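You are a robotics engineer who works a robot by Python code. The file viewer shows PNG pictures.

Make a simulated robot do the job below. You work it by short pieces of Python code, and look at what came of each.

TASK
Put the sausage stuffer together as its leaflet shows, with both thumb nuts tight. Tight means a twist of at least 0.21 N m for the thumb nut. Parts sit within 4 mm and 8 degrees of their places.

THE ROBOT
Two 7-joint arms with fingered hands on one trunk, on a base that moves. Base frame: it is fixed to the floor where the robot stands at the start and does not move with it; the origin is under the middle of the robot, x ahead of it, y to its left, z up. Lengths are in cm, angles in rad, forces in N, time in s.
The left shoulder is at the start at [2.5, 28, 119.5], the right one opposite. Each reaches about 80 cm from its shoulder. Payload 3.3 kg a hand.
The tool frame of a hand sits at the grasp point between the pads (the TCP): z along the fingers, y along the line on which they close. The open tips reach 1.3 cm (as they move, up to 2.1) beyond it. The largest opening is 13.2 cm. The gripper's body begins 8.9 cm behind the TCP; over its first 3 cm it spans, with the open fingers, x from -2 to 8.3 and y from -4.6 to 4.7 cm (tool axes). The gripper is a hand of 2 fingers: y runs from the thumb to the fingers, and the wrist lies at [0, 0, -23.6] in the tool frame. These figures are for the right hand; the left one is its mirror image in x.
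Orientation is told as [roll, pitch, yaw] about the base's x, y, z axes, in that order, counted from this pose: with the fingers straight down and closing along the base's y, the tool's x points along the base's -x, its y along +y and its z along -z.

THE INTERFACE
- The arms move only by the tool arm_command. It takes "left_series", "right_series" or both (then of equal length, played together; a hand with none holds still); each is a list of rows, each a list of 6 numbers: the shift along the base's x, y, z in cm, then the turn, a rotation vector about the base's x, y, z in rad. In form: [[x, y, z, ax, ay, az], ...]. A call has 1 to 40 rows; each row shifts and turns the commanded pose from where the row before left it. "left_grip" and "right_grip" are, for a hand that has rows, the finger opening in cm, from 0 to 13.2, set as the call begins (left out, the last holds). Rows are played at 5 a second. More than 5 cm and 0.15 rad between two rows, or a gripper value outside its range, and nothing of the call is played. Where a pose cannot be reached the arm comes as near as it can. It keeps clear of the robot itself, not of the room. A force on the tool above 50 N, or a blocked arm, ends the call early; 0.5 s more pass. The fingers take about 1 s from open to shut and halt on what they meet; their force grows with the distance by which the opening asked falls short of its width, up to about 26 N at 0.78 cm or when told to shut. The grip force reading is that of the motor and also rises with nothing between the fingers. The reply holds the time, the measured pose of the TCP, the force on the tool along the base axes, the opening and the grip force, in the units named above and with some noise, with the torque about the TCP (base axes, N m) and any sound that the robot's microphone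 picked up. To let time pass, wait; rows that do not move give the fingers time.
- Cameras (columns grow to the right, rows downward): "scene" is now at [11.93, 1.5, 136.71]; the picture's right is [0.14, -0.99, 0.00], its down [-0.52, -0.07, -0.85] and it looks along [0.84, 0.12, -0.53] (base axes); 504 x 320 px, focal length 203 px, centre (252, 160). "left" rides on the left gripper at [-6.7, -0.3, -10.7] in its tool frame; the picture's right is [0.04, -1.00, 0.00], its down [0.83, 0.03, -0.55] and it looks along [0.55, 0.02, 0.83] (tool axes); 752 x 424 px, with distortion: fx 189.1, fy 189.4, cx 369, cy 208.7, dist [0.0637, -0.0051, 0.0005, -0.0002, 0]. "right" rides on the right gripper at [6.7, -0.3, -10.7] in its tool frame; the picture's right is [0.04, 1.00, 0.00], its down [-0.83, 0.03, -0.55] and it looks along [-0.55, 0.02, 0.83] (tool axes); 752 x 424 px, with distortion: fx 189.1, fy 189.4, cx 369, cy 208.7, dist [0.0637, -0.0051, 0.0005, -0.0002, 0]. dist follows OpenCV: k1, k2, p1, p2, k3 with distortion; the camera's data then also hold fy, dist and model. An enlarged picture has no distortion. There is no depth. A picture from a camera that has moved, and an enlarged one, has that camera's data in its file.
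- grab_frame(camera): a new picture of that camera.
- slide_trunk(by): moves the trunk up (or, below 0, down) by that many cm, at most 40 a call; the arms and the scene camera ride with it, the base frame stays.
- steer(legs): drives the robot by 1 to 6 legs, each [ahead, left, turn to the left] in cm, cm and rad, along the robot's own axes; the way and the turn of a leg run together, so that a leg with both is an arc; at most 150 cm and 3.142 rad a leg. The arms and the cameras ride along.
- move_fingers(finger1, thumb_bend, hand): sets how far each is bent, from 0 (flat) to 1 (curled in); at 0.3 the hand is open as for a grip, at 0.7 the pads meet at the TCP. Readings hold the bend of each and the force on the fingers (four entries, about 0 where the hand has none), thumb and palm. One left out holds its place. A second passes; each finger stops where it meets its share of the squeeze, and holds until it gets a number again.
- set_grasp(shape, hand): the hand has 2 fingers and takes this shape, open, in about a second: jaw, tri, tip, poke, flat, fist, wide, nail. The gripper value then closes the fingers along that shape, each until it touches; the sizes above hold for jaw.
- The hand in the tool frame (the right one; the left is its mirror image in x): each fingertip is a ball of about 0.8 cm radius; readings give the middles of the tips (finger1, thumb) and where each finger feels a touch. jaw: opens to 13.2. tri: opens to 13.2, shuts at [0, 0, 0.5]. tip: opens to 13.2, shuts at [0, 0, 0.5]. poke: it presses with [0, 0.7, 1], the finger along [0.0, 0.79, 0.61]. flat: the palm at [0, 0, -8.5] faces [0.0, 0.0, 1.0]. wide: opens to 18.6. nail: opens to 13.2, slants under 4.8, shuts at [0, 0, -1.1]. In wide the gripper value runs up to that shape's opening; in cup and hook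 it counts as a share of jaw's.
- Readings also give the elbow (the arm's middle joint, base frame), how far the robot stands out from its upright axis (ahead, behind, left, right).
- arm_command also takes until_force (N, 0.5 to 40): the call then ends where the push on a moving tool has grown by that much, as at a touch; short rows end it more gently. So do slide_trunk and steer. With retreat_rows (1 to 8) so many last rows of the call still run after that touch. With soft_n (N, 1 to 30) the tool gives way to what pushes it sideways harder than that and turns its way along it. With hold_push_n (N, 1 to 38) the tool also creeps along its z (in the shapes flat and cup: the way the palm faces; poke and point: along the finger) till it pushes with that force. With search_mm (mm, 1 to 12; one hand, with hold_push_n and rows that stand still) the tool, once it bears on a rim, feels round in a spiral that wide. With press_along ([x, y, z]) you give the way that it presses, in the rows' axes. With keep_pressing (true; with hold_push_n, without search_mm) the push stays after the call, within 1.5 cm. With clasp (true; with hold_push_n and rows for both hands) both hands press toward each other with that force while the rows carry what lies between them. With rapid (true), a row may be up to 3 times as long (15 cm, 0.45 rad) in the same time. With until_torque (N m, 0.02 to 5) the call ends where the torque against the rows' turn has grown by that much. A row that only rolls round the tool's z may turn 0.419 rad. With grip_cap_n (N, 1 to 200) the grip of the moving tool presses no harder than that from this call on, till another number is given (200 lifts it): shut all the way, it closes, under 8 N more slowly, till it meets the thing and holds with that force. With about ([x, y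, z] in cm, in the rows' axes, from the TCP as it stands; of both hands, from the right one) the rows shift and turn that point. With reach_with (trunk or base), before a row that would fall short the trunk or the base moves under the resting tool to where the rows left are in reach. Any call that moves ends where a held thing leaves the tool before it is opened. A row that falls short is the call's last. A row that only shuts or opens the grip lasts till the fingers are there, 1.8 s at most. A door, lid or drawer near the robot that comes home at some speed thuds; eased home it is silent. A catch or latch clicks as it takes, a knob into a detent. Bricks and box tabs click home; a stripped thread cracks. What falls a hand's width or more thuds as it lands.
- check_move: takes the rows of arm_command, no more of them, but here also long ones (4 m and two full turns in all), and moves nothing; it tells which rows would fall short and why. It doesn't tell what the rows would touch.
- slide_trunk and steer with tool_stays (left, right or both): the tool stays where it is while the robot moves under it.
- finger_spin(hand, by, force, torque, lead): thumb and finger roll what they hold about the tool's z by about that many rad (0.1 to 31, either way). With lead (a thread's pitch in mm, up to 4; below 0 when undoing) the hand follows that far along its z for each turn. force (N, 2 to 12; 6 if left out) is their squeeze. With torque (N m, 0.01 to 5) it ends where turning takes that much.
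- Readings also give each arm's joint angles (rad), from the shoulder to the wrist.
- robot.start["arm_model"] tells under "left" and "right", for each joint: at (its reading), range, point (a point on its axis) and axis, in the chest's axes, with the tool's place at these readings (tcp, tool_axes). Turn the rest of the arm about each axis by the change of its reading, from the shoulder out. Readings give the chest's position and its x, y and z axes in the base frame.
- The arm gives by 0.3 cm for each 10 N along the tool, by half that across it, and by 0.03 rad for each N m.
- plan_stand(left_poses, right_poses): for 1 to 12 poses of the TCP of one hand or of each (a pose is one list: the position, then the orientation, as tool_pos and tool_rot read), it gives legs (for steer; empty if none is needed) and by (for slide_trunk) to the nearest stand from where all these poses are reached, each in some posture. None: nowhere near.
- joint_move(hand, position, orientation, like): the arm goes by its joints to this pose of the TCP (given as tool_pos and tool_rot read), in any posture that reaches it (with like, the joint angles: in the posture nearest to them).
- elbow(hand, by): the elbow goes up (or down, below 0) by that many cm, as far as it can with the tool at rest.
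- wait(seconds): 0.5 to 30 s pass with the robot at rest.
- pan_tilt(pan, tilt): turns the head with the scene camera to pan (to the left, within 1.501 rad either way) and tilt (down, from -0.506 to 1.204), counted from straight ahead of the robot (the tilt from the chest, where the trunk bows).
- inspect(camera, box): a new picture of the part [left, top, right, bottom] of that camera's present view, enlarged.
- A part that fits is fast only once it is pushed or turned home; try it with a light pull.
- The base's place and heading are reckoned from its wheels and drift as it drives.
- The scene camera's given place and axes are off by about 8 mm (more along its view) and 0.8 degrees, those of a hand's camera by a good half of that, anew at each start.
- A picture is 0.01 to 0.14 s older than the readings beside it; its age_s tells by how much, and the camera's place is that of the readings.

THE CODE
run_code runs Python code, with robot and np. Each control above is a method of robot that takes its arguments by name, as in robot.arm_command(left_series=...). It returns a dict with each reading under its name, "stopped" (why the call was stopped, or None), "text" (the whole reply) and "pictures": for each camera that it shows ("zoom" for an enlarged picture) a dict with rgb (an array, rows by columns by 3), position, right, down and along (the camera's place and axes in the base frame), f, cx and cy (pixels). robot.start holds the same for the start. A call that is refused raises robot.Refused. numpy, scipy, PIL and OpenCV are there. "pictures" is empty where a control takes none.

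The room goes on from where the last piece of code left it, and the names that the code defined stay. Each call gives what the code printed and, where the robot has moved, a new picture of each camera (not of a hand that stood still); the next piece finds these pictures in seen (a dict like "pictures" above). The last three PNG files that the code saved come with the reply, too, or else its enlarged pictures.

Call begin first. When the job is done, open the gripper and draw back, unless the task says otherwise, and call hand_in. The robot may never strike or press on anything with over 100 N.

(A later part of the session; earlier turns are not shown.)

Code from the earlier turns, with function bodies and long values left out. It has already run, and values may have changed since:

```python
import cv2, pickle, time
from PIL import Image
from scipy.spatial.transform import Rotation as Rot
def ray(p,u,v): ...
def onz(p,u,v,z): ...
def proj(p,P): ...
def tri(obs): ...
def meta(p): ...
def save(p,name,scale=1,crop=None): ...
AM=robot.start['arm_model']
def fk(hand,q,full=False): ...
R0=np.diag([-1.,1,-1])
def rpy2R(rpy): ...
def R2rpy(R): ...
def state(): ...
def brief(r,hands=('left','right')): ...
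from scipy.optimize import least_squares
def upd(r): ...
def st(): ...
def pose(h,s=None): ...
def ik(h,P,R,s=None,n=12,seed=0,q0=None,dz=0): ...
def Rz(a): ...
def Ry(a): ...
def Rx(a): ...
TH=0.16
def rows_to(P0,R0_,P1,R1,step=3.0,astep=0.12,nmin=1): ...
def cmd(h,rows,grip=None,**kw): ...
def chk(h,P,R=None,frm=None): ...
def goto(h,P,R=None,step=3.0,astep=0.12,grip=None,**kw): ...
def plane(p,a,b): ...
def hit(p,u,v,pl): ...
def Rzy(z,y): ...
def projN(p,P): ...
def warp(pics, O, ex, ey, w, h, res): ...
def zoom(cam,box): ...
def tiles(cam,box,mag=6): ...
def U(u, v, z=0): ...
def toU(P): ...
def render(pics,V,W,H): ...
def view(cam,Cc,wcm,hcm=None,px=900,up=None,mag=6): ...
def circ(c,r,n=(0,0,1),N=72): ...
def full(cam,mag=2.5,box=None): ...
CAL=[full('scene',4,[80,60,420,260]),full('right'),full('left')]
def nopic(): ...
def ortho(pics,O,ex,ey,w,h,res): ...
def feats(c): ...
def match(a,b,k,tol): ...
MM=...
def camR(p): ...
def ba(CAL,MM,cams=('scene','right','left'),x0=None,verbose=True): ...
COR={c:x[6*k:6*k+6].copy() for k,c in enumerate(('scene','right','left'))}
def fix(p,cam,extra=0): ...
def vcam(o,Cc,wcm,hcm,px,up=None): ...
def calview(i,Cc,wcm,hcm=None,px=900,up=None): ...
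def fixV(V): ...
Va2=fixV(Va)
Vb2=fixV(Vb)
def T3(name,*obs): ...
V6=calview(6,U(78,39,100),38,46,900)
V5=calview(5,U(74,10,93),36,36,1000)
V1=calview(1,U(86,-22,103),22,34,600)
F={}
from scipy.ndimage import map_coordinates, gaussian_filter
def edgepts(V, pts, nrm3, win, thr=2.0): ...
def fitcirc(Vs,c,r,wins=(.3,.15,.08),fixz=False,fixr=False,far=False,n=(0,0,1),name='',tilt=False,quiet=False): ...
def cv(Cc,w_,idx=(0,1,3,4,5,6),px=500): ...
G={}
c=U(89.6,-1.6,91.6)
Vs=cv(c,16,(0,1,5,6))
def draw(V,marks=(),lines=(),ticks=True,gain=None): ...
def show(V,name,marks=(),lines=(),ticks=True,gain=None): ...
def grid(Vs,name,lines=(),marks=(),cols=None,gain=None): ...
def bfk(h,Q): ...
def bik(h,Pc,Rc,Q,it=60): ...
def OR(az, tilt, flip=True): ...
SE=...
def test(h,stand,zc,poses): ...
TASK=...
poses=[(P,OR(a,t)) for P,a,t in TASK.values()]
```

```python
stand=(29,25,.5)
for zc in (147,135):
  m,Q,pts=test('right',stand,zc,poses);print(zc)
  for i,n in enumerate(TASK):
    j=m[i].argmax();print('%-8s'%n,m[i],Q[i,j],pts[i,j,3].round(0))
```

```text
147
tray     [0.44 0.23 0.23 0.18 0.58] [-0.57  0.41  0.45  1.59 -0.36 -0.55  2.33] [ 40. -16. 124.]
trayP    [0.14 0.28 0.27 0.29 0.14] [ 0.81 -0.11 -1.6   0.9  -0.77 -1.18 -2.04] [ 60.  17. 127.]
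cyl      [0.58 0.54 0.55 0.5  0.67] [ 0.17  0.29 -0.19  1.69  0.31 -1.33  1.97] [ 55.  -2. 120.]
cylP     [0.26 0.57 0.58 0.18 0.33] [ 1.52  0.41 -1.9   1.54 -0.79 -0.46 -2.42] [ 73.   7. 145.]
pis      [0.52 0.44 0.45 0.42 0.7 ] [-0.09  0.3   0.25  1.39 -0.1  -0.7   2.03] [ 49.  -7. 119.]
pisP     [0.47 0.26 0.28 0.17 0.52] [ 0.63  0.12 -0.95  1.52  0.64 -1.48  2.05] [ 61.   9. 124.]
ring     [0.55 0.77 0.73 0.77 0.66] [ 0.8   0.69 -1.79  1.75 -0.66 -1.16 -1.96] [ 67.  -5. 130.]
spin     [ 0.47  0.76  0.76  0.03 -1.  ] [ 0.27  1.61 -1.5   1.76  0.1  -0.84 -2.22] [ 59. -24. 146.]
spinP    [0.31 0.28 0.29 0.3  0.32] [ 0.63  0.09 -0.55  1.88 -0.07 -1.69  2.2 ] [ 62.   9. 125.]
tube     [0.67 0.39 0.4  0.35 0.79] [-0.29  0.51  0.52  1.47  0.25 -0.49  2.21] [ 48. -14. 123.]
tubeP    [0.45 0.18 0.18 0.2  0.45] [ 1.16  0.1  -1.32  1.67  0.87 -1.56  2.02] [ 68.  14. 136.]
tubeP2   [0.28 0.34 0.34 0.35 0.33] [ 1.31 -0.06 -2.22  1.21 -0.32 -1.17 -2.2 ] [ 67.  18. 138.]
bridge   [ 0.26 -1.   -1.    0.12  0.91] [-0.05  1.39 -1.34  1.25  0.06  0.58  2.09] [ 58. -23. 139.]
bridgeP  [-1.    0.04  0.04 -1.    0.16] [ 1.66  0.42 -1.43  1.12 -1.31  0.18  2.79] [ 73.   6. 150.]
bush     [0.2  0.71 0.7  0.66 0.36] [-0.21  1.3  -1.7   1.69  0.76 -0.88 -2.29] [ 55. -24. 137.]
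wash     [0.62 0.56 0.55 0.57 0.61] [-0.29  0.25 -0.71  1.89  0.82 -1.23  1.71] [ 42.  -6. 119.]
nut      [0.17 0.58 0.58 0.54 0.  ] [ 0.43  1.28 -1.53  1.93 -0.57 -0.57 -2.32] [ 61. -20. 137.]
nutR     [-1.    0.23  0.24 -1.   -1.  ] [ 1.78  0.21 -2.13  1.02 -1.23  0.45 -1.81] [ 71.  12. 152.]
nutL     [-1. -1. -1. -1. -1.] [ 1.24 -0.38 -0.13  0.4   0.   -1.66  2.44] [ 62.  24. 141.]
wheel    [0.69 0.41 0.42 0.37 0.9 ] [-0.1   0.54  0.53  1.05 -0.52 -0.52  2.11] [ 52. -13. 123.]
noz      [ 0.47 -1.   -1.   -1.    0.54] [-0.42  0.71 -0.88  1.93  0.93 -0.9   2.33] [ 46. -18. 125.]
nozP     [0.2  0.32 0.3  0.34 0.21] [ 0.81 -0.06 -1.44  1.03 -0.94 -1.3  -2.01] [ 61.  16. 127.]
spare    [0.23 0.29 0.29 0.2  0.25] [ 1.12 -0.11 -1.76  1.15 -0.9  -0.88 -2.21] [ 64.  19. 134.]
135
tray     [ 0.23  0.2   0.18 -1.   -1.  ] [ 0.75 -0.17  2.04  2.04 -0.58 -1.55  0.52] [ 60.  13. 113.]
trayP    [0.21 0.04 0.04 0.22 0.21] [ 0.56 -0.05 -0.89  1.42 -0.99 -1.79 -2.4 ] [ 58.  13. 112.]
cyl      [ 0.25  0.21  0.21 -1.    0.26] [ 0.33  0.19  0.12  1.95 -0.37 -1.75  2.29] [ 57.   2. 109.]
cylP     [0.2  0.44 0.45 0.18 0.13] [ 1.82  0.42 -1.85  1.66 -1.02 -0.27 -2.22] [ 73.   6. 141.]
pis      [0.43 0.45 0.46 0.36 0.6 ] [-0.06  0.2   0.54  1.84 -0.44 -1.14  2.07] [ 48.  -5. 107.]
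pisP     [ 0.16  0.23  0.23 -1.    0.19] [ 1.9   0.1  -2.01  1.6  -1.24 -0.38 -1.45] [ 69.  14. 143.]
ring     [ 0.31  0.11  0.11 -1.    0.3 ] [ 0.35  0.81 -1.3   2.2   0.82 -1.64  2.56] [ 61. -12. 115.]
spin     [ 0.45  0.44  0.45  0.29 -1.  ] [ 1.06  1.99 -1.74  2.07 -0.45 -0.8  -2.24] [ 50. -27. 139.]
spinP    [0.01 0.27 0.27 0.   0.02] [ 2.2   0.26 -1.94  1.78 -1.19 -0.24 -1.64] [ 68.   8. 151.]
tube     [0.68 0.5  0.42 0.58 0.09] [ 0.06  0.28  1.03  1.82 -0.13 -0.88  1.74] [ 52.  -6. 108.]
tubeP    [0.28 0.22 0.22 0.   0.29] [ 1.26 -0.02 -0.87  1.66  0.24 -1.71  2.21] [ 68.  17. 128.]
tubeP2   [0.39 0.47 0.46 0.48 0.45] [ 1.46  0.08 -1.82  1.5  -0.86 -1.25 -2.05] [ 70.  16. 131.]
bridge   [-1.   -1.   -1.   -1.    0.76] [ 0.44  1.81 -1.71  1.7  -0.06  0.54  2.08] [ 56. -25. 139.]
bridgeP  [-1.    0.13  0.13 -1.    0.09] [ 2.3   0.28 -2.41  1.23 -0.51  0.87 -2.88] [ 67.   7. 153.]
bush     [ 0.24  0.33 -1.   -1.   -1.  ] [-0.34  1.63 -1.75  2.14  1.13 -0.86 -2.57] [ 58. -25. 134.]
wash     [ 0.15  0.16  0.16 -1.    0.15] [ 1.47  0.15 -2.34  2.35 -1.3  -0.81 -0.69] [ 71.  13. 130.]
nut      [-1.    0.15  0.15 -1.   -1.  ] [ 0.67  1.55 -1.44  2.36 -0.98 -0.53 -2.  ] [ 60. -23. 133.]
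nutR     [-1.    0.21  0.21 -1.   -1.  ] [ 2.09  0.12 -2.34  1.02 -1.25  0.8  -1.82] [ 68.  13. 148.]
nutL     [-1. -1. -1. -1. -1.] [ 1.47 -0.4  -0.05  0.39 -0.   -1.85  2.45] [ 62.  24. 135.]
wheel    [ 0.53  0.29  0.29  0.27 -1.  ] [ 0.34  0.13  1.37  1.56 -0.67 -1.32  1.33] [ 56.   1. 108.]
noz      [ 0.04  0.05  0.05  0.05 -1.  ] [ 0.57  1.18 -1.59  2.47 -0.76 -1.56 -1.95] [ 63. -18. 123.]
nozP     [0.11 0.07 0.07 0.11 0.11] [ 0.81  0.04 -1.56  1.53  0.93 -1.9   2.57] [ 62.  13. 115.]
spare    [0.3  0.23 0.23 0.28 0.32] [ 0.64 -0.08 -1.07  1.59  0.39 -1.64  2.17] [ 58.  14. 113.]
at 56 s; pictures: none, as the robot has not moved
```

```python
def basepose(s=None):
    s=s or st();x_,y_,h_=s['robot x, y, heading'];p=toU([x_,y_,0]);return np.array([p[0],p[1],h_-TH])
def tp(h,s=None):
    P,R=pose(h,s);return toU(P),Rz(-TH)@R
def sol(h,P,R,q0,s=None):
    s=s or st();C=np.array(s['chest axes']).T;cp=np.array(s['chest position'])
    Pc=(C.T@(U(*P)-cp))[None];Rc=(C.T@Rz(TH)@R)[None]
    Q,e,m,pts=bik(h,Pc,Rc,np.array([q0],float));return Q[0],e[0],m[0],np.array([toU(cp+C@p) for p in pts[0]])
r=goto('right',U(58,0,128),Rz(TH)@R0);brief(r,['right'])
r=goto('left',U(58,45,130),Rz(TH)@R0);brief(r,['left'])
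r=upd(robot.steer(legs=[[-18,0,0]]));print(basepose(),r['stands out'])
r=upd(robot.slide_trunk(by=5));print(r['chest position'],r['trunk travel left (down, up)'])
qR=sol('right',[50,-13,120],OR(0,.9),[0.1,0.3,0,1.6,0,-1.2,2]);print(qR)
qL=sol('left',[52,42,124],OR(-.2,1.3,False),[0.1,0.3,0,1.6,0,-1.0,1.5]);print(qL)
```

```text
right pos [57.23, 9.18, 127.98] rot [-0.001, -0.001, 0.156] F [-0.6, 0.4, -0.2] M [0.01, 0.0, 0.01] w 13.22 g 0.1
left pos [50.24, 53.57, 130.02] rot [0.004, 0.001, 0.161] F [-0.6, 0.2, 0.3] M [0.01, -0.03, -0.03] w 9.96 g 0.1
[ 4.03 14.79 -0.01] [45.0, 30.8, 50.3, 38.5]
[2.38, 15.47, 146.46] [-74.7, 1.4]
(array([ 0.06,  0.13, -0.15,  2.31,  0.24, -1.46,  1.52]), np.float64(3.764421177081879e-13), np.float64(0.2001107204595356), array([[  6.38,  -6.63, 146.54],
       [  6.35, -13.23, 146.54],
       [  6.86, -14.35, 137.89],
       [ 10.86, -16.55, 117.82],
       [ 26.5 , -12.66, 129.67],
       [ 31.48, -13.  , 134.69],
       [ 35.79, -13.  , 131.27]]))
(array([-0.09,  0.21,  0.19,  2.28, -0.59, -0.77,  2.14]), np.float64(2.9968728861797936e-14), np.float64(0.23101800468325218), array([[  6.59,  36.21, 146.55],
       [  6.62,  42.81, 146.55],
       [  5.84,  44.67, 138.05],
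       [  6.79,  49.53, 118.08],
       [ 24.3 ,  50.31, 127.71],
       [ 29.67,  46.52, 130.33],
       [ 34.87,  45.47, 128.86]]))
at 62 s; pictures: scene, right, left
```

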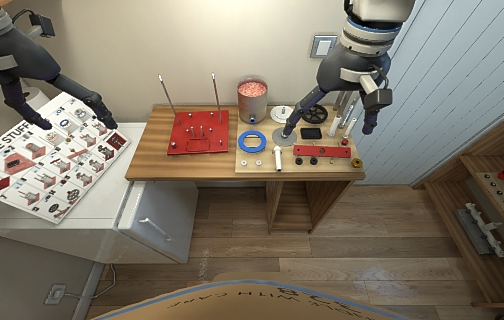

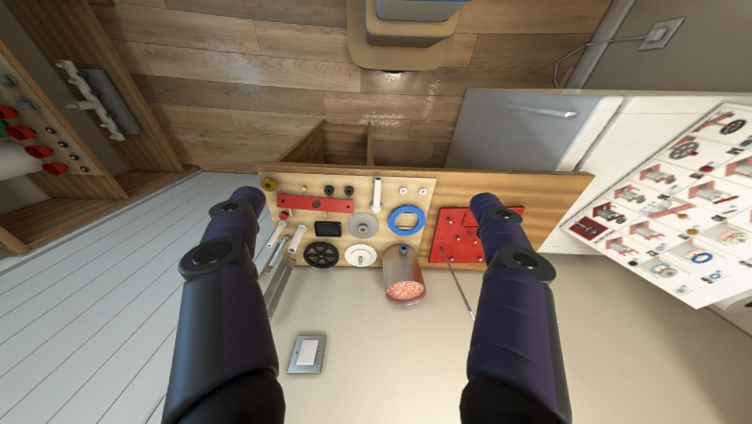

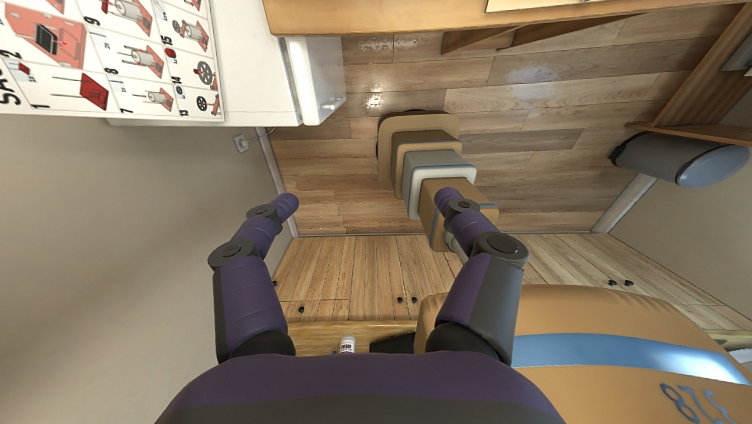

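```python
def jm(h,P,R,like):
    return upd(robot.joint_move(hand=h,position=[float(v) for v in U(*P)],orientation=[float(v) for v in R2rpy(Rz(TH)@R)],like=[float(v) for v in like]))
r=jm('right',[53,-13,120],OR(0,.9),qR[0]);brief(r,['right']);print(r['right_joint angles'],toU(r['right_elbow']))
r=jm('left',[55,42,124],OR(-.2,1.3,False),qL[0]);brief(r,['left']);print(r['left_joint angles'],toU(r['left_elbow']))
```

```text
right pos [54.45, -4.37, 119.94] rot [0.002, 0.896, -2.98] F [0.1, -0.3, -0.6] M [0.01, 0.0, -0.01] w 13.22 g 0.0
[0.15, 0.059, -0.112, 2.203, 0.241, -1.449, 1.45] [ 13.36 -14.54 118.26]
left pos [47.6, 50.19, 123.95] rot [-0.022, -1.298, -0.024] F [-0.5, -0.3, 0.0] M [-0.02, -0.02, 0.02] w 9.99 g 0.0
[0.145, 0.838, -0.487, 2.19, 0.058, -0.745, 2.396] [ 11.92  63.51 126.83]
at 70 s; pictures: scene, right, left
```

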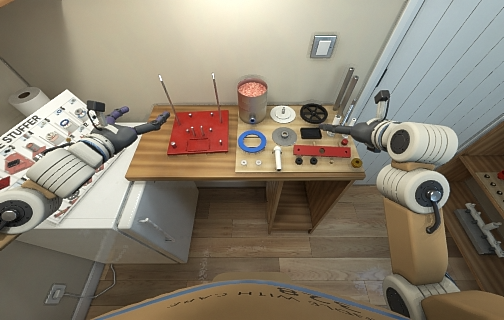

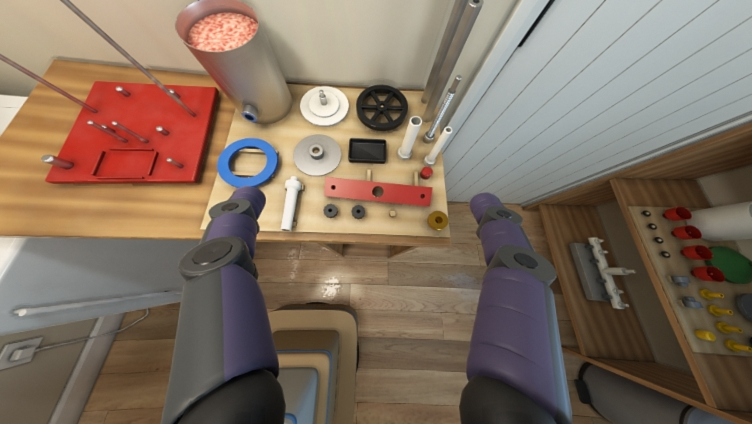

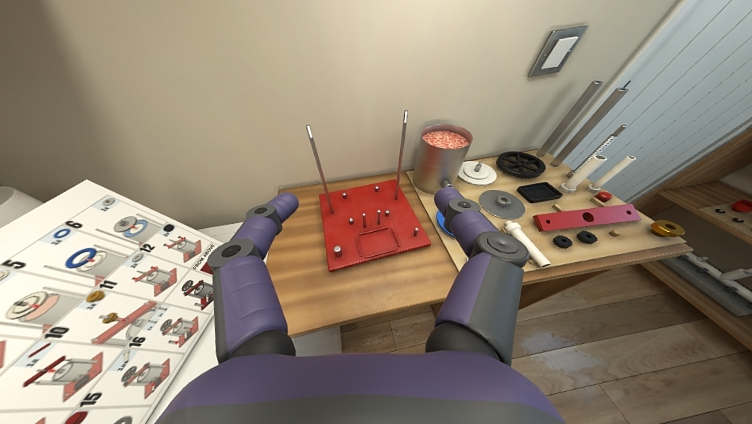

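```python
def go(h,P,R=None,**kw):
    return goto(h,U(*P),None if R is None else Rz(TH)@R,**kw)
def info(h='right',r=None):
    r=r or st();P,R=tp(h,r)
    z=R[:,2]
    print('%s P %s az %.3f tilt %.3f yroll %.3f F %s M %s w %.2f g %.1f q %s'%(h,P,np.arctan2(z[1],z[0]),np.arccos(-z[2]),np.arcsin(R[2,1]),toU(r[h+'_ft_force']).round(1),toU(r[h+'_moment']),r[h+'_width'],r[h+'_grasp_force'],np.array(r[h+'_joint angles'])))
    if r.get('stopped'): print('  STOPPED:',r['stopped'])
    known=('t:','left_','right_','trunk travel','robot x','stands out','chest','head pan','left joints allow','right joints allow')
    for l in r['text'].split('\n'):
        if l and not l.startswith(known): print('  >>',l)
go('right',[34,-32,122],OR(-.5,.8));info()
go('left',[50,31,122],OR(-.7,1.3,False));info('left')
TIPS={}
for sh in ('jaw','tip','nail','wide'):
    upd(robot.set_grasp(shape=sh,hand='right'));TIPS[sh]=[]
    for w_ in ([18.6,15] if sh=='wide' else [])+[13.2,12,9,6,4,3,2,1,0.3]:
        r=cmd('right',[[0]*6]*3,grip=w_);TIPS[sh].append((r['right_width'],r['right_fingertips'],r['right_bend']))
    print(sh,[(w_,t[0]) for w_,t,b in TIPS[sh]])
upd(robot.set_grasp(shape='jaw',hand='right'));print(st()['stands out'])
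```

```text
right P [ 43.3  -22.98 120.92] az -0.251 tilt 0.850 yroll -0.009 F [ 0.4 -0.5 -0.1] M [-0.01  0.   -0.01] w 13.23 g 0.1 q [-0.04 -0.03  0.26  2.52  0.01 -1.62  1.54]
  >> right hand out of reach, approached as far as the arm can: row 5 (row 5: joint 4 at its end (1 is at the shoulder); short by 1.1 cm and 0.017 rad)
left P [ 50.17  30.99 122.07] az -0.696 tilt 1.300 yroll -0.000 F [ 0.2 -1.1  0.5] M [-0.   -0.02  0.  ] w 9.99 g 0.1 q [ 0.24  0.89 -0.61  2.15 -0.23 -0.36  2.48]
jaw [(13.23, [0.02, 7.42, 0.52]), (11.57, [0.0, 6.67, 0.56]), (8.62, [-0.03, 5.23, 0.57]), (5.93, [-0.04, 3.74, 0.49]), (3.89, [-0.06, 2.75, 0.59]), (2.91, [0.0, 2.18, 0.53]), (1.92, [-0.03, 1.65, 0.51]), (1.0, [-0.01, 1.09, 0.49]), (0.29, [0.01, 0.85, 0.48])]
tip [(13.08, [-0.01, 7.42, 0.53]), (11.9, [0.01, 6.79, 0.5]), (8.72, [-0.01, 5.27, 0.46]), (5.91, [0.05, 3.85, 0.53]), (4.0, [-0.04, 2.72, 0.53]), (3.17, [0.0, 2.3, 0.52]), (2.08, [0.0, 1.77, 0.48]), (1.06, [-0.01, 1.16, 0.48]), (0.19, [-0.1, 0.95, 0.56])]
nail [(13.11, [-0.03, 7.43, 0.47]), (11.83, [-0.05, 6.69, 0.61]), (8.96, [0.06, 5.38, 0.53]), (5.79, [-0.05, 3.72, -0.31]), (4.0, [0.01, 2.81, -1.17]), (2.92, [0.01, 2.32, -1.11]), (1.85, [0.02, 1.76, -1.08]), (0.91, [0.03, 1.29, -1.09]), (0.3, [0.06, 0.92, -1.11])]
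wide [(18.61, [0.05, 10.2, -1.27]), (15.0, [0.06, 8.1, 0.05]), (13.19, [-0.07, 7.44, 0.54]), (11.56, [-0.04, 6.7, 0.55]), (8.6, [-0.04, 5.3, 0.51]), (5.96, [0.01, 3.83, 0.55]), (3.88, [-0.01, 2.76, 0.55]), (2.97, [-0.01, 2.33, 0.4]), (1.98, [-0.01, 1.78, 0.55]), (0.91, [0.05, 1.27, 0.43]), (0.0, [0.03, 0.52, 0.44])]
[51.2, 30.8, 57.3, 45.3]
at 130 s; pictures: scene, right, left
```

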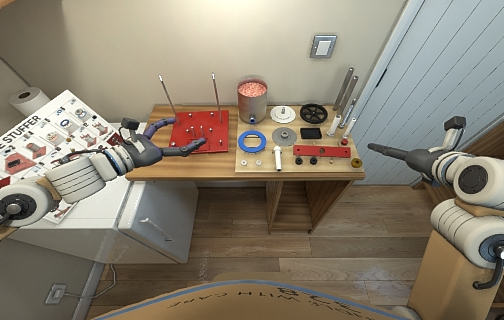

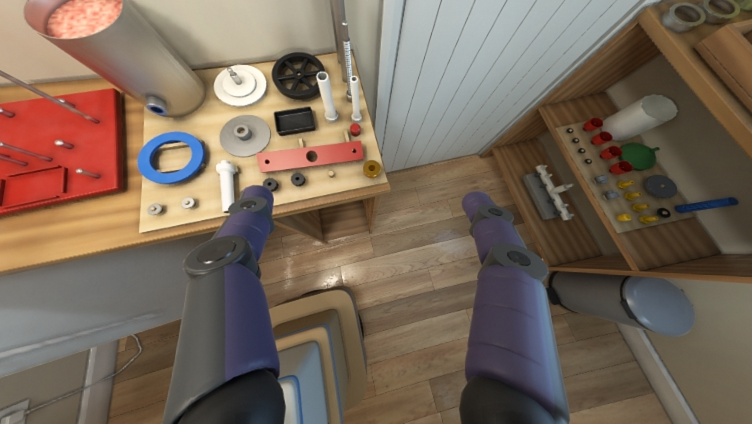

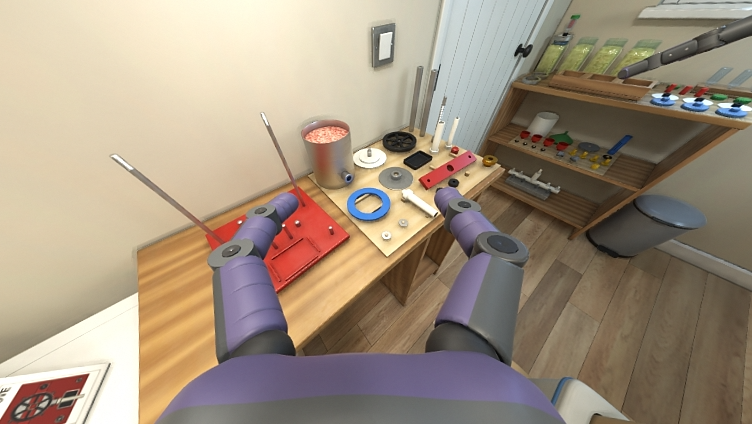

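```python
r=upd(robot.elbow(hand='left',by=-7));info('left');print(toU(r['left_elbow']),r['stands out'])
r=upd(robot.steer(legs=[[15,8,0],[0,0,0.5]]));print(basepose(),r['stopped']);info()
robot.pan_tilt(pan=-0.3,tilt=0.95)
```

```text
left P [ 50.18  30.93 122.09] az -0.695 tilt 1.301 yroll 0.000 F [ 0.4 -0.4 -0.4] M [ 0.02  0.01 -0.03] w 9.99 g 0.1 q [ 0.05  0.54 -0.12  2.13 -0.7  -0.39  2.36]
[ 10.55  57.61 121.46] [51.2, 30.8, 49.6, 46.1]
[19.15 22.46  0.5 ] None
right P [ 71.71   8.79 120.78] az 0.255 tilt 0.850 yroll -0.009 F [-0.9 -0.1  0. ] M [0.   0.01 0.01] w 13.19 g 0.3 q [-0.04 -0.03  0.26  2.51  0.02 -1.61  1.54]
at 136 s; pictures: scene, right, left
```

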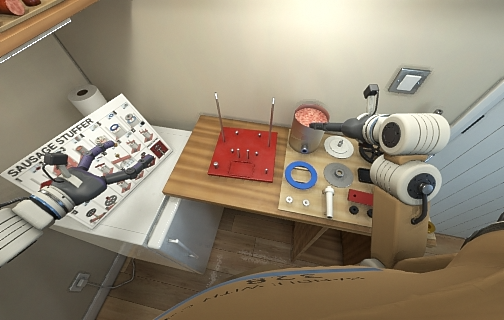

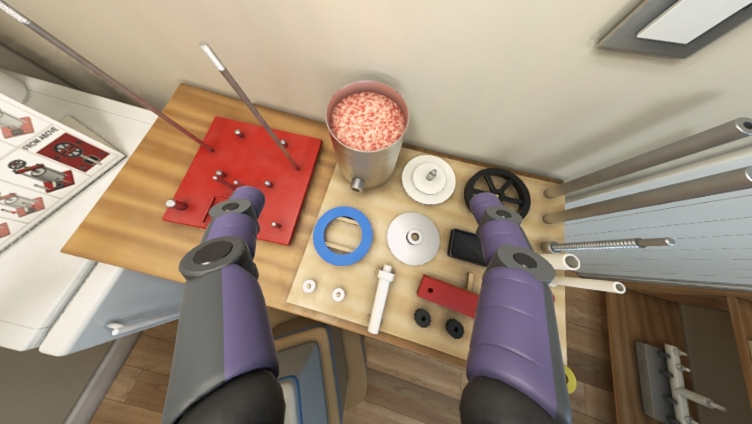

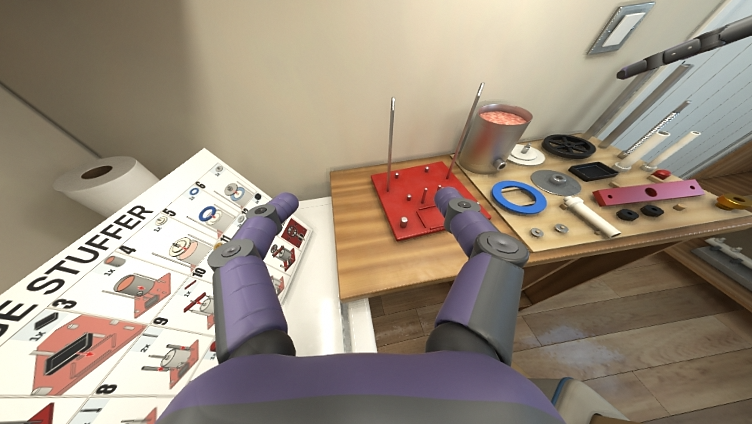

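```python
r=upd(robot.steer(legs=[[9.8,-2.4,0]]));print(basepose(),r['stopped']);info();info('left')
upd(robot.pan_tilt(pan=-0.3,tilt=1.0));upd(robot.wait(seconds=1))
CAL2=[full('scene',3,[0,40,504,290]),full('right'),full('left')]
nopic()
```

```text
[29.11 25.37  0.5 ] None
right P [ 81.42  11.4  120.86] az 0.255 tilt 0.850 yroll -0.009 F [-0.4 -0.3 -0.3] M [ 0.01 -0.    0.03] w 13.19 g 0.1 q [-0.04 -0.03  0.26  2.52  0.02 -1.61  1.54]
left P [ 61.3   61.81 122.23] az -0.189 tilt 1.300 yroll -0.000 F [ 0.3 -0.8 -0.4] M [-0.03 -0.02 -0.02] w 9.99 g 0.1 q [ 0.05  0.54 -0.12  2.13 -0.7  -0.4   2.36]
at 140 s; pictures: scene, right, left, none.png
```

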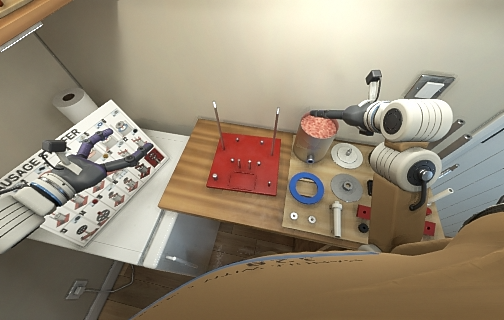

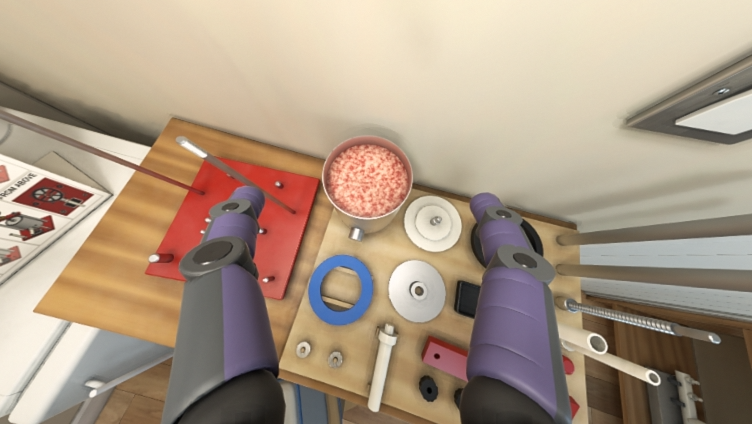

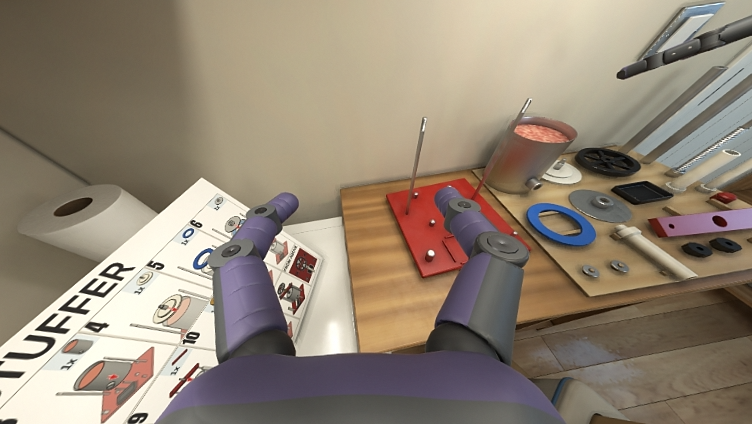

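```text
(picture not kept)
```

```python
def simpath(h,P1,R1,n=8,verbose=True):
    P0,Ra=tp(h);q=np.array(st()[h+'_joint angles']);rv=Rot.from_matrix(R1@Ra.T).as_rotvec();worst=9
    for t in np.linspace(0,1,n+1)[1:]:
        q,e,m,pts=sol(h,P0+t*(np.array(P1)-P0),Rot.from_rotvec(rv*t).as_matrix()@Ra,q);worst=min(worst,m if e<.2 else -1)
    if verbose: print('sim margin %.2f'%worst,q,'elbow',pts[3].round(0),'wrist',pts[5].round(0))
    return worst
def ck(h,P,R): 
    t=chk(h,U(*P),Rz(TH)@R).split('\n')[0];return t
go('right',[78,18,121],OR(.6,1.2));info()
upd(robot.wait(seconds=.5))
P,R=pose('right')
Vf=view('scene',P-R[:,2]*4,22,22,700,up=R[:,2]);Vf=fixV(Vf)
im=ortho([Vf],P+R@[0,11,4],-R[:,1],-R[:,2],22,18,40)
for k in range(0,22): cv2.line(im,(k*40,0),(k*40,720),(0,200,200),1) if k%2 else None
for k in range(0,18,2): cv2.line(im,(0,k*40),(880,k*40),(0,200,200),1)
for t in st()['right_fingertips']: cv2.circle(im,(int((11-t[1])*40),int((4-t[2])*40)),32,(0,255,0),1)
Image.fromarray(im).save('a.png')
CAL2.append(full('right',2.5,[0,0,752,300]))
for P,R in [([76,6,112],OR(.9,.5)),([74,-6,110],OR(-.5,.55))]:
    print(ck('right',P,R));simpath('right',P,R)
print(ck('left',[66,56,116],OR(-.7,1.0,False)))
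```

```text
right P [ 81.59  11.68 120.74] az 0.273 tilt 0.864 yroll -0.006 F [-1.4  0.6  0.2] M [ 0.03 -0.01  0.01] w 13.19 g 0.1 q [-0.04 -0.1   0.3   2.51  0.01 -1.58  1.47]
  >> right hand out of reach, approached as far as the arm can: row 1 (row 1: joint 4 at its end (1 is at the shoulder); short by 1.1 cm and 0.07 rad)
right hand would fall short: row 4, 5 (row 4: the arm would meet the robot's body; short by 1.1 cm and 0.07 rad; another posture of the arm reaches the last pose; with reach_with the robot looks for a place from which the rows are in reach)
sim margin -1.00 [ 0.07 -0.01  0.54  2.28  0.69 -2.01  0.08] elbow [ 49.   3. 118.] wrist [ 69.  -3. 133.]
right hand would fall short: row 1, 2, 3 (row 1: joint 4 at its end (1 is at the shoulder); short by 2.5 cm and 0.087 rad; another posture of the arm reaches the last pose; with reach_with the robot looks for a place from which the rows are in reach)
sim margin -1.00 [-0.41  0.19  0.44  2.43 -0.14 -1.7   2.44] elbow [ 40.  -8. 119.] wrist [ 63.  -0. 130.]
every row is in reach
at 141 s; pictures: scene, right, a.png
```

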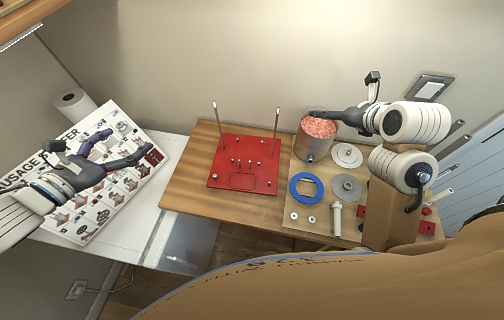

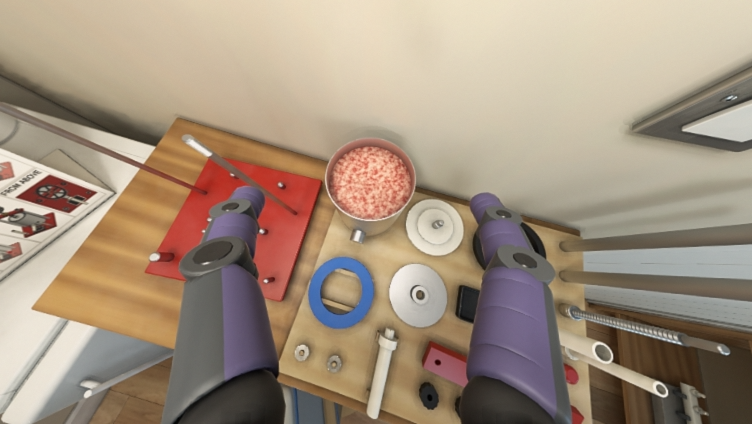

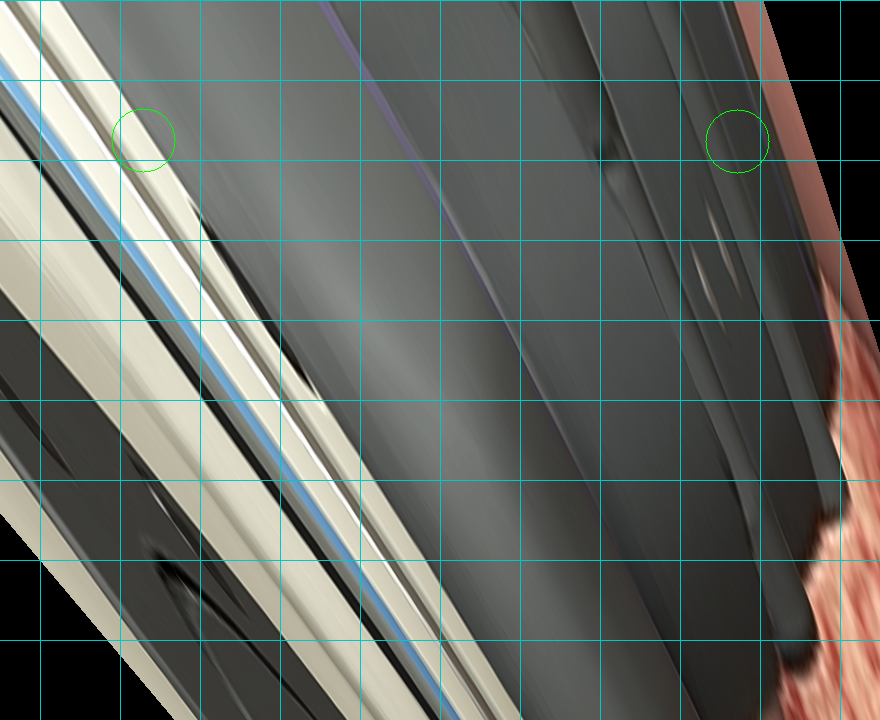

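```python
def fingerpic(h,cam):
    P,R=pose(h)
    Vf=fixV(view(cam,P-R[:,2]*4,24,24,700,up=R[:,2]))
    im=ortho([Vf],P+R@[0,11,3],-R[:,1],-R[:,2],22,15,30)
    for k in range(1,22,2): cv2.line(im,(k*30,0),(k*30,720),(0,200,200),1)
    for k in range(1,15,2): cv2.line(im,(0,k*30),(880,k*30),(0,200,200),1)
    for t in st()[h+'_fingertips']: cv2.circle(im,(int((11-t[1])*30),int((3-t[2])*30)),24,(0,255,0),1)
    return im
go('left',[66,54,124],Rz(-.5)@Ry(-1.5)@Rz(0)@R0);info('left')
P,R=tp('left');R=Rot.from_rotvec(R[:,2]*0.45).as_matrix()@R
print(ck('left',P,R));go('left',P,R);info('left')
ims=[]
for w_ in (13.2,6,1.5):
    cmd('left',[[0]*6]*5,grip=w_);ims.append(fingerpic('left','scene'))
upd(robot.set_grasp(shape='nail',hand='left'));cmd('left',[[0]*6]*5,grip=2.4);ims.append(fingerpic('left','scene'))
Image.fromarray(np.vstack([np.hstack(ims[:2]),np.hstack(ims[2:])])).save('a.png')
CAL2.append(full('left',2.5,[0,0,752,300]))
```

```text
left P [ 65.8   53.87 123.97] az -0.496 tilt 1.496 yroll -0.002 F [ 0.5 -0.1 -0.4] M [-0.01 -0.03  0.01] w 9.99 g 0.2 q [ 0.23  0.42 -0.27  1.87 -0.75 -0.06  2.19]
every row is in reach
left P [ 65.9   53.89 124.  ] az -0.499 tilt 1.494 yroll 0.450 F [ 0.8  0.6 -0.2] M [ 0.04  0.01 -0.03] w 9.99 g 0.1 q [ 0.25  0.46 -0.33  1.87 -0.69 -0.04  1.76]
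at 155 s; pictures: scene, left, a.png
```

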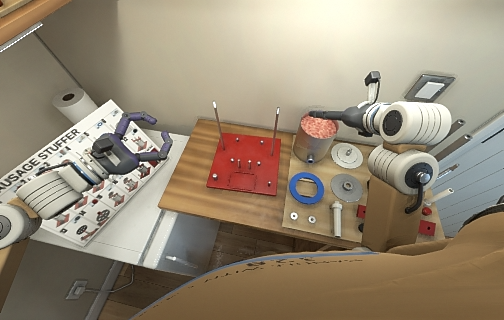

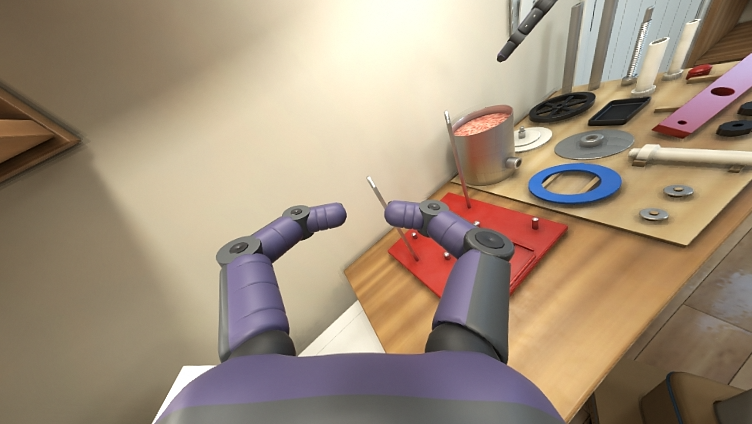

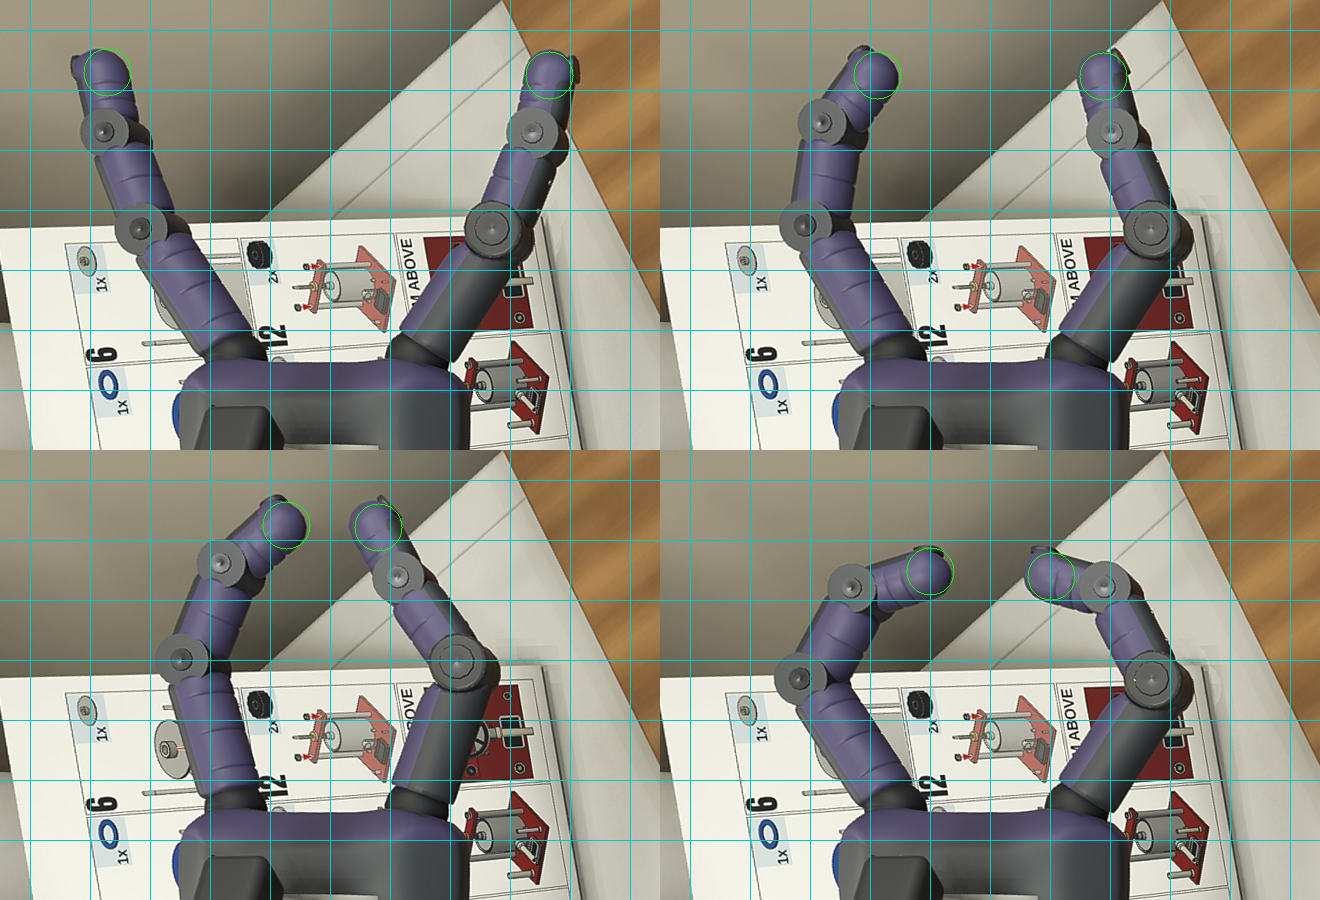

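```python
go('left',[62,58,120],OR(-.8,1.1,False));upd(robot.set_grasp(shape='jaw',hand='left'));info('left');upd(robot.wait(seconds=.5))
CAL2.append(full('left',2.5,[0,0,752,300]))
P,R=[84,0,108],OR(-.3,.6)
print(ck('right',[84,4,116],OR(0,.7)),ck('right',P,R));simpath('right',P,R)
r=go('right',[84,2,114],OR(-.1,.7));info()
r=go('right',P,R);info();upd(robot.wait(seconds=.5))
CAL2.append(full('right',2.5))
for c in CAL2: feats(c)
ALL=CAL+CAL2
for i in range(len(CAL),len(ALL)):
    for j in range(i):
        for k,tol in (('table',3),('meat',3),('floor',6),('leaf',3.5)):
            m=match(ALL[i],ALL[j],k,tol)
            if len(m)>60: m=[m[t] for t in np.random.choice(len(m),60,replace=False)]
            MM+=[(i,j,k,a,b) for a,b in m]
print(len(MM));nopic()
```

```text
left P [ 62.02  58.06 119.99] az -0.810 tilt 1.101 yroll -0.000 F [-0.4  0.5  0.5] M [0.   0.01 0.01] w 12.37 g 0.1 q [ 0.64  0.63 -0.42  1.62 -1.23  0.09  2.29]
every row is in reach every row is in reach
sim margin 0.05 [-0.1   0.57 -0.18  2.06  0.82 -1.56  1.9 ] elbow [ 52. -11. 122.] wrist [ 71.   4. 128.]
right P [ 83.96   2.05 114.19] az -0.097 tilt 0.698 yroll -0.003 F [-0.  -0.2 -1.2] M [-0.05 -0.01  0.02] w 13.19 g 0.1 q [-0.1   0.15  0.39  2.3  -0.15 -1.58  2.  ]
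right P [ 84.01  -0.   107.98] az -0.292 tilt 0.598 yroll -0.004 F [ 0.7 -0.3  0.6] M [0.01 0.01 0.01] w 13.19 g 0.0 q [-0.15  0.36  0.22  2.1  -0.12 -1.54  2.41]
14557
at 161 s; pictures: scene, right, left, none.png
```

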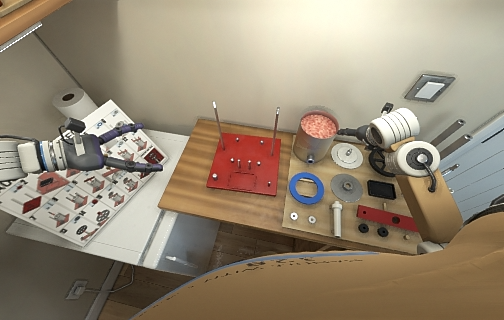

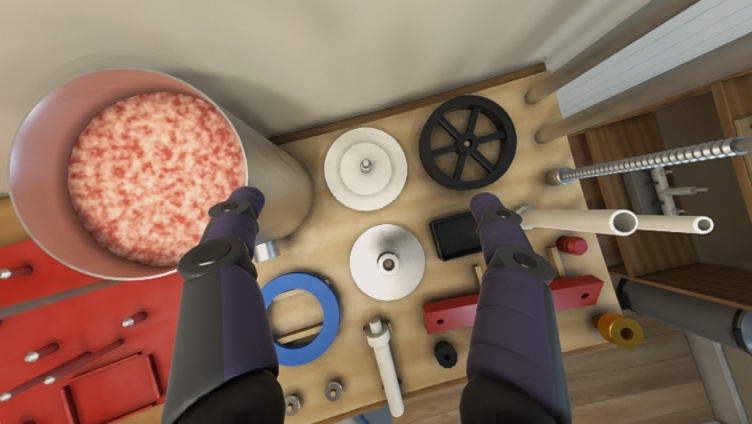

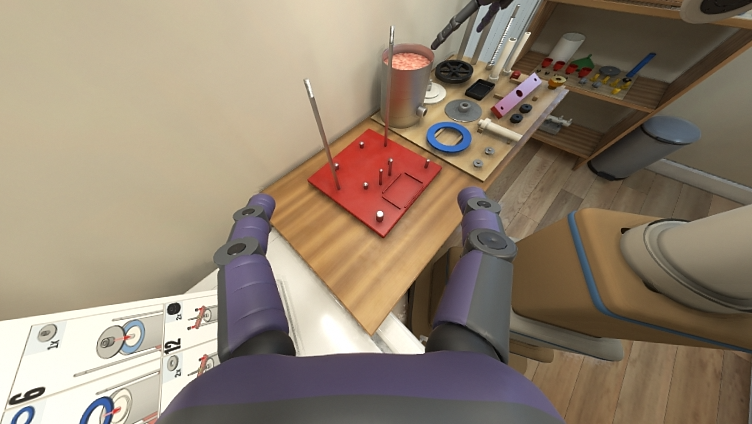

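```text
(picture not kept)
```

```python
def ba2(ALL,MM,grp,cams=('scene','right','left')):
    I=np.array([m[0] for m in MM]);J=np.array([m[1] for m in MM]);kind=np.array([m[2] for m in MM]);grp=np.array(grp)
    Pos=np.array([c['raw']['position'] for c in ALL]);Rs=np.array([camR(c['raw']) for c in ALL]);ci=np.array([cams.index(c['cam']) for c in ALL])
    def loc(idx,P):
        d=P-Pos[idx];d/=np.linalg.norm(d,axis=1)[:,None];return np.einsum('nij,ni->nj',Rs[idx],d)
    da=loc(I,np.array([m[3] for m in MM]));db=loc(J,np.array([m[4] for m in MM]))
    nc=len(cams);nv=len(ALL);C0=np.array([75,35,95.])
    def geo(x):
        c=x[:6*nc].reshape(nc,6)[ci]+x[6*nc:-3].reshape(nv,6)
        R2=Rs@Rot.from_rotvec(c[:,3:]).as_matrix();P2=Pos+np.einsum('nij,nj->ni',Rs,c[:,:3])
        D=Rz(x[-1]);k=grp==1;R2[k]=D@R2[k];P2[k]=(P2[k]-C0)@D.T+C0+[x[-3],x[-2],0]
        a=np.einsum('nij,nj->ni',R2[I],da);b=np.einsum('nij,nj->ni',R2[J],db);B=P2[J]-P2[I]
        n=np.cross(a,b);sn=np.linalg.norm(n,axis=1)
        e=(B*n).sum(1)/np.sqrt((np.cross(B,a)**2).sum(1)+(np.cross(B,b)**2).sum(1))
        return e,P2[I]+a*((np.cross(B,b)*n).sum(1)/sn**2)[:,None]
    def pri(x): return np.r_[(x[:6*nc].reshape(nc,6)/[.5,.5,.5,.01,.01,.01]).ravel(),(x[6*nc:-3].reshape(nv,6)/[.03,.03,.03,.001,.001,.001]).ravel(),x[-3:]/[3,3,.05]]
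    def f(x,s_):
        e,X=geo(x);e=e/s_;fl=X[kind=='floor',2]/.6
        return np.r_[np.sign(e)*np.sqrt(np.log1p(e*e))*.5,np.sign(fl)*np.sqrt(np.log1p(fl*fl))*.3*(s_<.001),pri(x)]
    x=np.r_[np.concatenate([COR[c] for c in cams]),np.zeros(6*nv+3)];sc=np.r_[np.tile([1,1,1,.02,.02,.02],nc+nv),1,1,.02]
    for s_ in (.008,.002,.0006):
        o=least_squares(f,x,x_scale=sc,args=(s_,),max_nfev=25);x=o.x
    e,X=geo(x);sd=np.sqrt(np.diag(np.linalg.inv(o.jac.T@o.jac)))
    print('median err',np.median(abs(e))*1e3,'drift',x[-3:]*[1,1,1e3])
    for k,c in enumerate(cams): print(c,x[6*k:6*k+3],x[6*k+3:6*k+6]*1e3,'sd',sd[6*k:6*k+3],sd[6*k+3:6*k+6]*1e3)
    print(x[6*nc:-3].reshape(nv,6)*[1,1,1,1e3,1e3,1e3])
    for k in ('floor','meat'): print(k,np.percentile(X[kind==k,2],[25,50,75]))
    return x
t0=time.time()
MM2=[m for m in MM if m[0]>=len(CAL) or np.random.rand()<.5]
x2=ba2(ALL,MM2,[0]*len(CAL)+[1]*len(CAL2));print(time.time()-t0)
```

```text
median err 0.15373091132607247 drift [-0.04 -0.17 -2.52]
scene [ 0.71 -0.44  0.17] [-8.53 -0.66 10.96] sd [0.05 0.06 0.06] [0.97 0.89 0.88]
right [ 0.05 -0.3   0.84] [-2.76 -2.06 12.43] sd [0.02 0.03 0.04] [0.45 0.42 0.63]
left [ 0.28 -0.12 -0.84] [ 1.52  2.09 -3.53] sd [0.04 0.03 0.05] [0.69 0.64 0.69]
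[[-0.01  0.    0.01  0.23 -0.15  0.2 ]
 [ 0.02 -0.01  0.   -1.02  1.31 -1.33]
 [ 0.05 -0.01  0.08 -0.12 -1.02  2.13]
 [-0.04 -0.01  0.03  0.31 -0.1   0.04]
 [-0.02  0.   -0.08  1.31 -0.4   0.44]
 [ 0.03  0.02  0.03 -0.2  -0.26 -0.78]
 [-0.01  0.01  0.   -0.2  -0.36  0.29]
 [ 0.01 -0.   -0.01 -0.32  0.14 -0.09]
 [-0.06  0.03  0.01 -0.9  -0.08 -0.68]
 [ 0.01 -0.02 -0.03  0.66  1.95 -1.31]
 [ 0.08  0.01  0.01  0.05  0.15  1.23]
 [-0.04 -0.01 -0.03  1.1  -0.01 -0.34]
 [-0.02  0.03 -0.03 -1.62 -0.9  -0.52]
 [ 0.01 -0.06 -0.01  0.62 -0.29  0.91]]
floor [-0.15  0.03  2.5 ]
meat [104.79 104.8  104.81]
17.85721778869629
at 161 s; pictures: none, as the robot has not moved
```

```python
COR={c:x2[6*k:6*k+6].copy() for k,c in enumerate(('scene','right','left'))}
XV=x2[18:-3].reshape(-1,6)
C0=np.array([75,35,95.]);D_=Rz(x2[-1])
FR0=dict(th=0.16,off=np.zeros(3))
FR=dict(th=0.16-x2[-1],off=C0-D_.T@(C0+[x2[-3],x2[-2],0]));FR1=dict(FR)
def U(u,v,z=0): return Rz(FR['th'])@np.array([u,v,z],float)+FR['off']
def toU(P,fr=None): fr=fr or FR;return Rz(-fr['th'])@(np.array(P,float)-fr['off'])
def vU(v): return Rz(-FR['th'])@np.array(v,float)
def vB(v): return Rz(FR['th'])@np.array(v,float)
def basepose(s=None):
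    s=s or st();x_,y_,h_=s['robot x, y, heading'];p=toU([x_,y_,0]);return np.array([p[0],p[1],h_-FR['th']])
def tp(h='right',s=None):
    P,R=pose(h,s);return toU(P),Rz(-FR['th'])@R
def fix(p,cam,extra=0,fr=None):
    fr=fr or FR;c=COR[cam]+extra;Rc=camR(p);q=dict(p)
    q['position']=toU(np.array(p['position'])+Rc@c[:3],fr);R2=Rz(-fr['th'])@Rc@Rot.from_rotvec(c[3:]).as_matrix()
    q['right'],q['down'],q['along']=R2.T; return q
def vcam(o,Cc,wcm,hcm,px,up=None):
    a=np.array(Cc,float)-o;d=np.linalg.norm(a);a/=d
    if up is None: up=np.array([0.3,0,1.])
    rt=np.cross(a,up);rt/=np.linalg.norm(rt);dn=np.cross(a,rt)
    W=int(px);H=int(px*hcm/wcm)
    return dict(position=o,right=rt,down=dn,along=a,f=px*d/wcm,cx=W/2,cy=H/2),W,H
def calview(i,Cc,wcm,hcm=None,px=900,up=None):
    c=ALL[i];pics=[fix(p,c['cam'],XV[i],FR0 if i<len(CAL) else FR1) for p in c['T']+[c['raw']]]
    V,W,H=vcam(pics[-1]['position'],Cc,wcm,hcm or wcm*.75,px,up);V['rgb']=render(pics,V,W,H);return V
L1=[robot.grab_frame(camera='right') for i in range(3)]
print([np.array(l['pictures']['right']['along']).round(4).tolist() for l in L1],[l['t'] for l in L1])
L2=[]
for i in range(8):
    r=upd(robot.wait(seconds=.5));g=robot.grab_frame(camera='right');g2=robot.grab_frame(camera='scene');g3=robot.grab_frame(camera='left')
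    L2.append(np.r_[r['right_tool_pos'],np.array(r['right_tool_rot'])*1e3,g['pictures']['right']['position'],np.array(g['pictures']['right']['along'])*1e3,g2['pictures']['scene']['position'],np.array(g2['pictures']['scene']['along'])*1e3,g3['pictures']['left']['position']])
print(np.array(L2)-np.mean(L2,0));print(g.keys());nopic()
```

```text
Traceback (most recent call last):
  File "code46", line 29, in <module>
    print([np.array(l['pictures']['right']['along']).round(4).tolist() for l in L1],[l['t'] for l in L1])
                                                                                     ~^^^^^
KeyError: 't'
at 161 s; pictures: none, as the robot has not moved
```

```python
print([np.array(l['pictures']['right']['along']).round(4).tolist() for l in L1])
L2=[]
for i in range(8):
    r=upd(robot.wait(seconds=.5));g=robot.grab_frame(camera='right');g2=robot.grab_frame(camera='scene');g3=robot.grab_frame(camera='left')
    L2.append(np.r_[r['right_tool_pos'],np.array(r['right_tool_rot'])*1e3,g['pictures']['right']['position'],np.array(g['pictures']['right']['along'])*1e3,g2['pictures']['scene']['position'],np.array(g2['pictures']['scene']['along'])*1e3,g3['pictures']['left']['position']])
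print(np.array(L2)-np.mean(L2,0));print(g.keys());nopic()
```

```text
[[0.0093, -0.0213, -0.9998], [0.0093, -0.0213, -0.9998], [0.0093, -0.0213, -0.9998]]
[[ 0.   -0.   -0.01 -0.25 -0.5   0.    0.    0.   -0.   -0.11 -0.28 -0.02  0.01 -0.01  0.   -0.01  0.    0.    0.    0.    0.01]
 [ 0.   -0.01 -0.01 -0.25 -0.5   0.    0.    0.   -0.   -0.01 -0.48  0.08  0.01  0.    0.   -0.01  0.    0.    0.    0.   -0.  ]
 [-0.01 -0.    0.01 -0.25  1.5   0.   -0.01 -0.01  0.01  0.29  0.52 -0.02 -0.01 -0.01  0.    0.09  0.    0.   -0.01  0.   -0.  ]
 [ 0.    0.01 -0.01 -0.25 -0.5   0.    0.    0.   -0.01 -0.11  0.42 -0.02 -0.   -0.01  0.   -0.01  0.    0.    0.    0.   -0.  ]
 [ 0.   -0.01 -0.02  1.75 -0.5   0.    0.01 -0.01 -0.01 -0.31 -0.78  0.08  0.01 -0.01  0.   -0.01  0.    0.    0.   -0.01  0.01]
 [ 0.    0.01  0.01 -0.25  1.5   0.    0.    0.01  0.01  0.19  0.02 -0.02 -0.    0.    0.   -0.01  0.    0.   -0.01  0.01 -0.  ]
 [ 0.   -0.    0.   -0.25 -0.5   0.    0.    0.    0.01  0.09  0.22 -0.02 -0.    0.    0.   -0.01  0.    0.   -0.01  0.   -0.  ]
 [ 0.    0.01  0.   -0.25 -0.5   0.    0.    0.   -0.   -0.01  0.32 -0.02 -0.    0.    0.   -0.01  0.    0.    0.    0.   -0.  ]]
dict_keys(['stopped', 'text', 'taken', 'pictures'])
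at 166 s; pictures: scene, none.png
```

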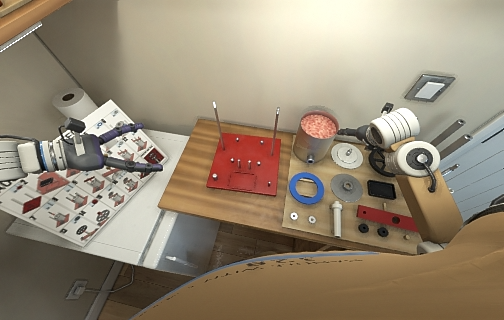

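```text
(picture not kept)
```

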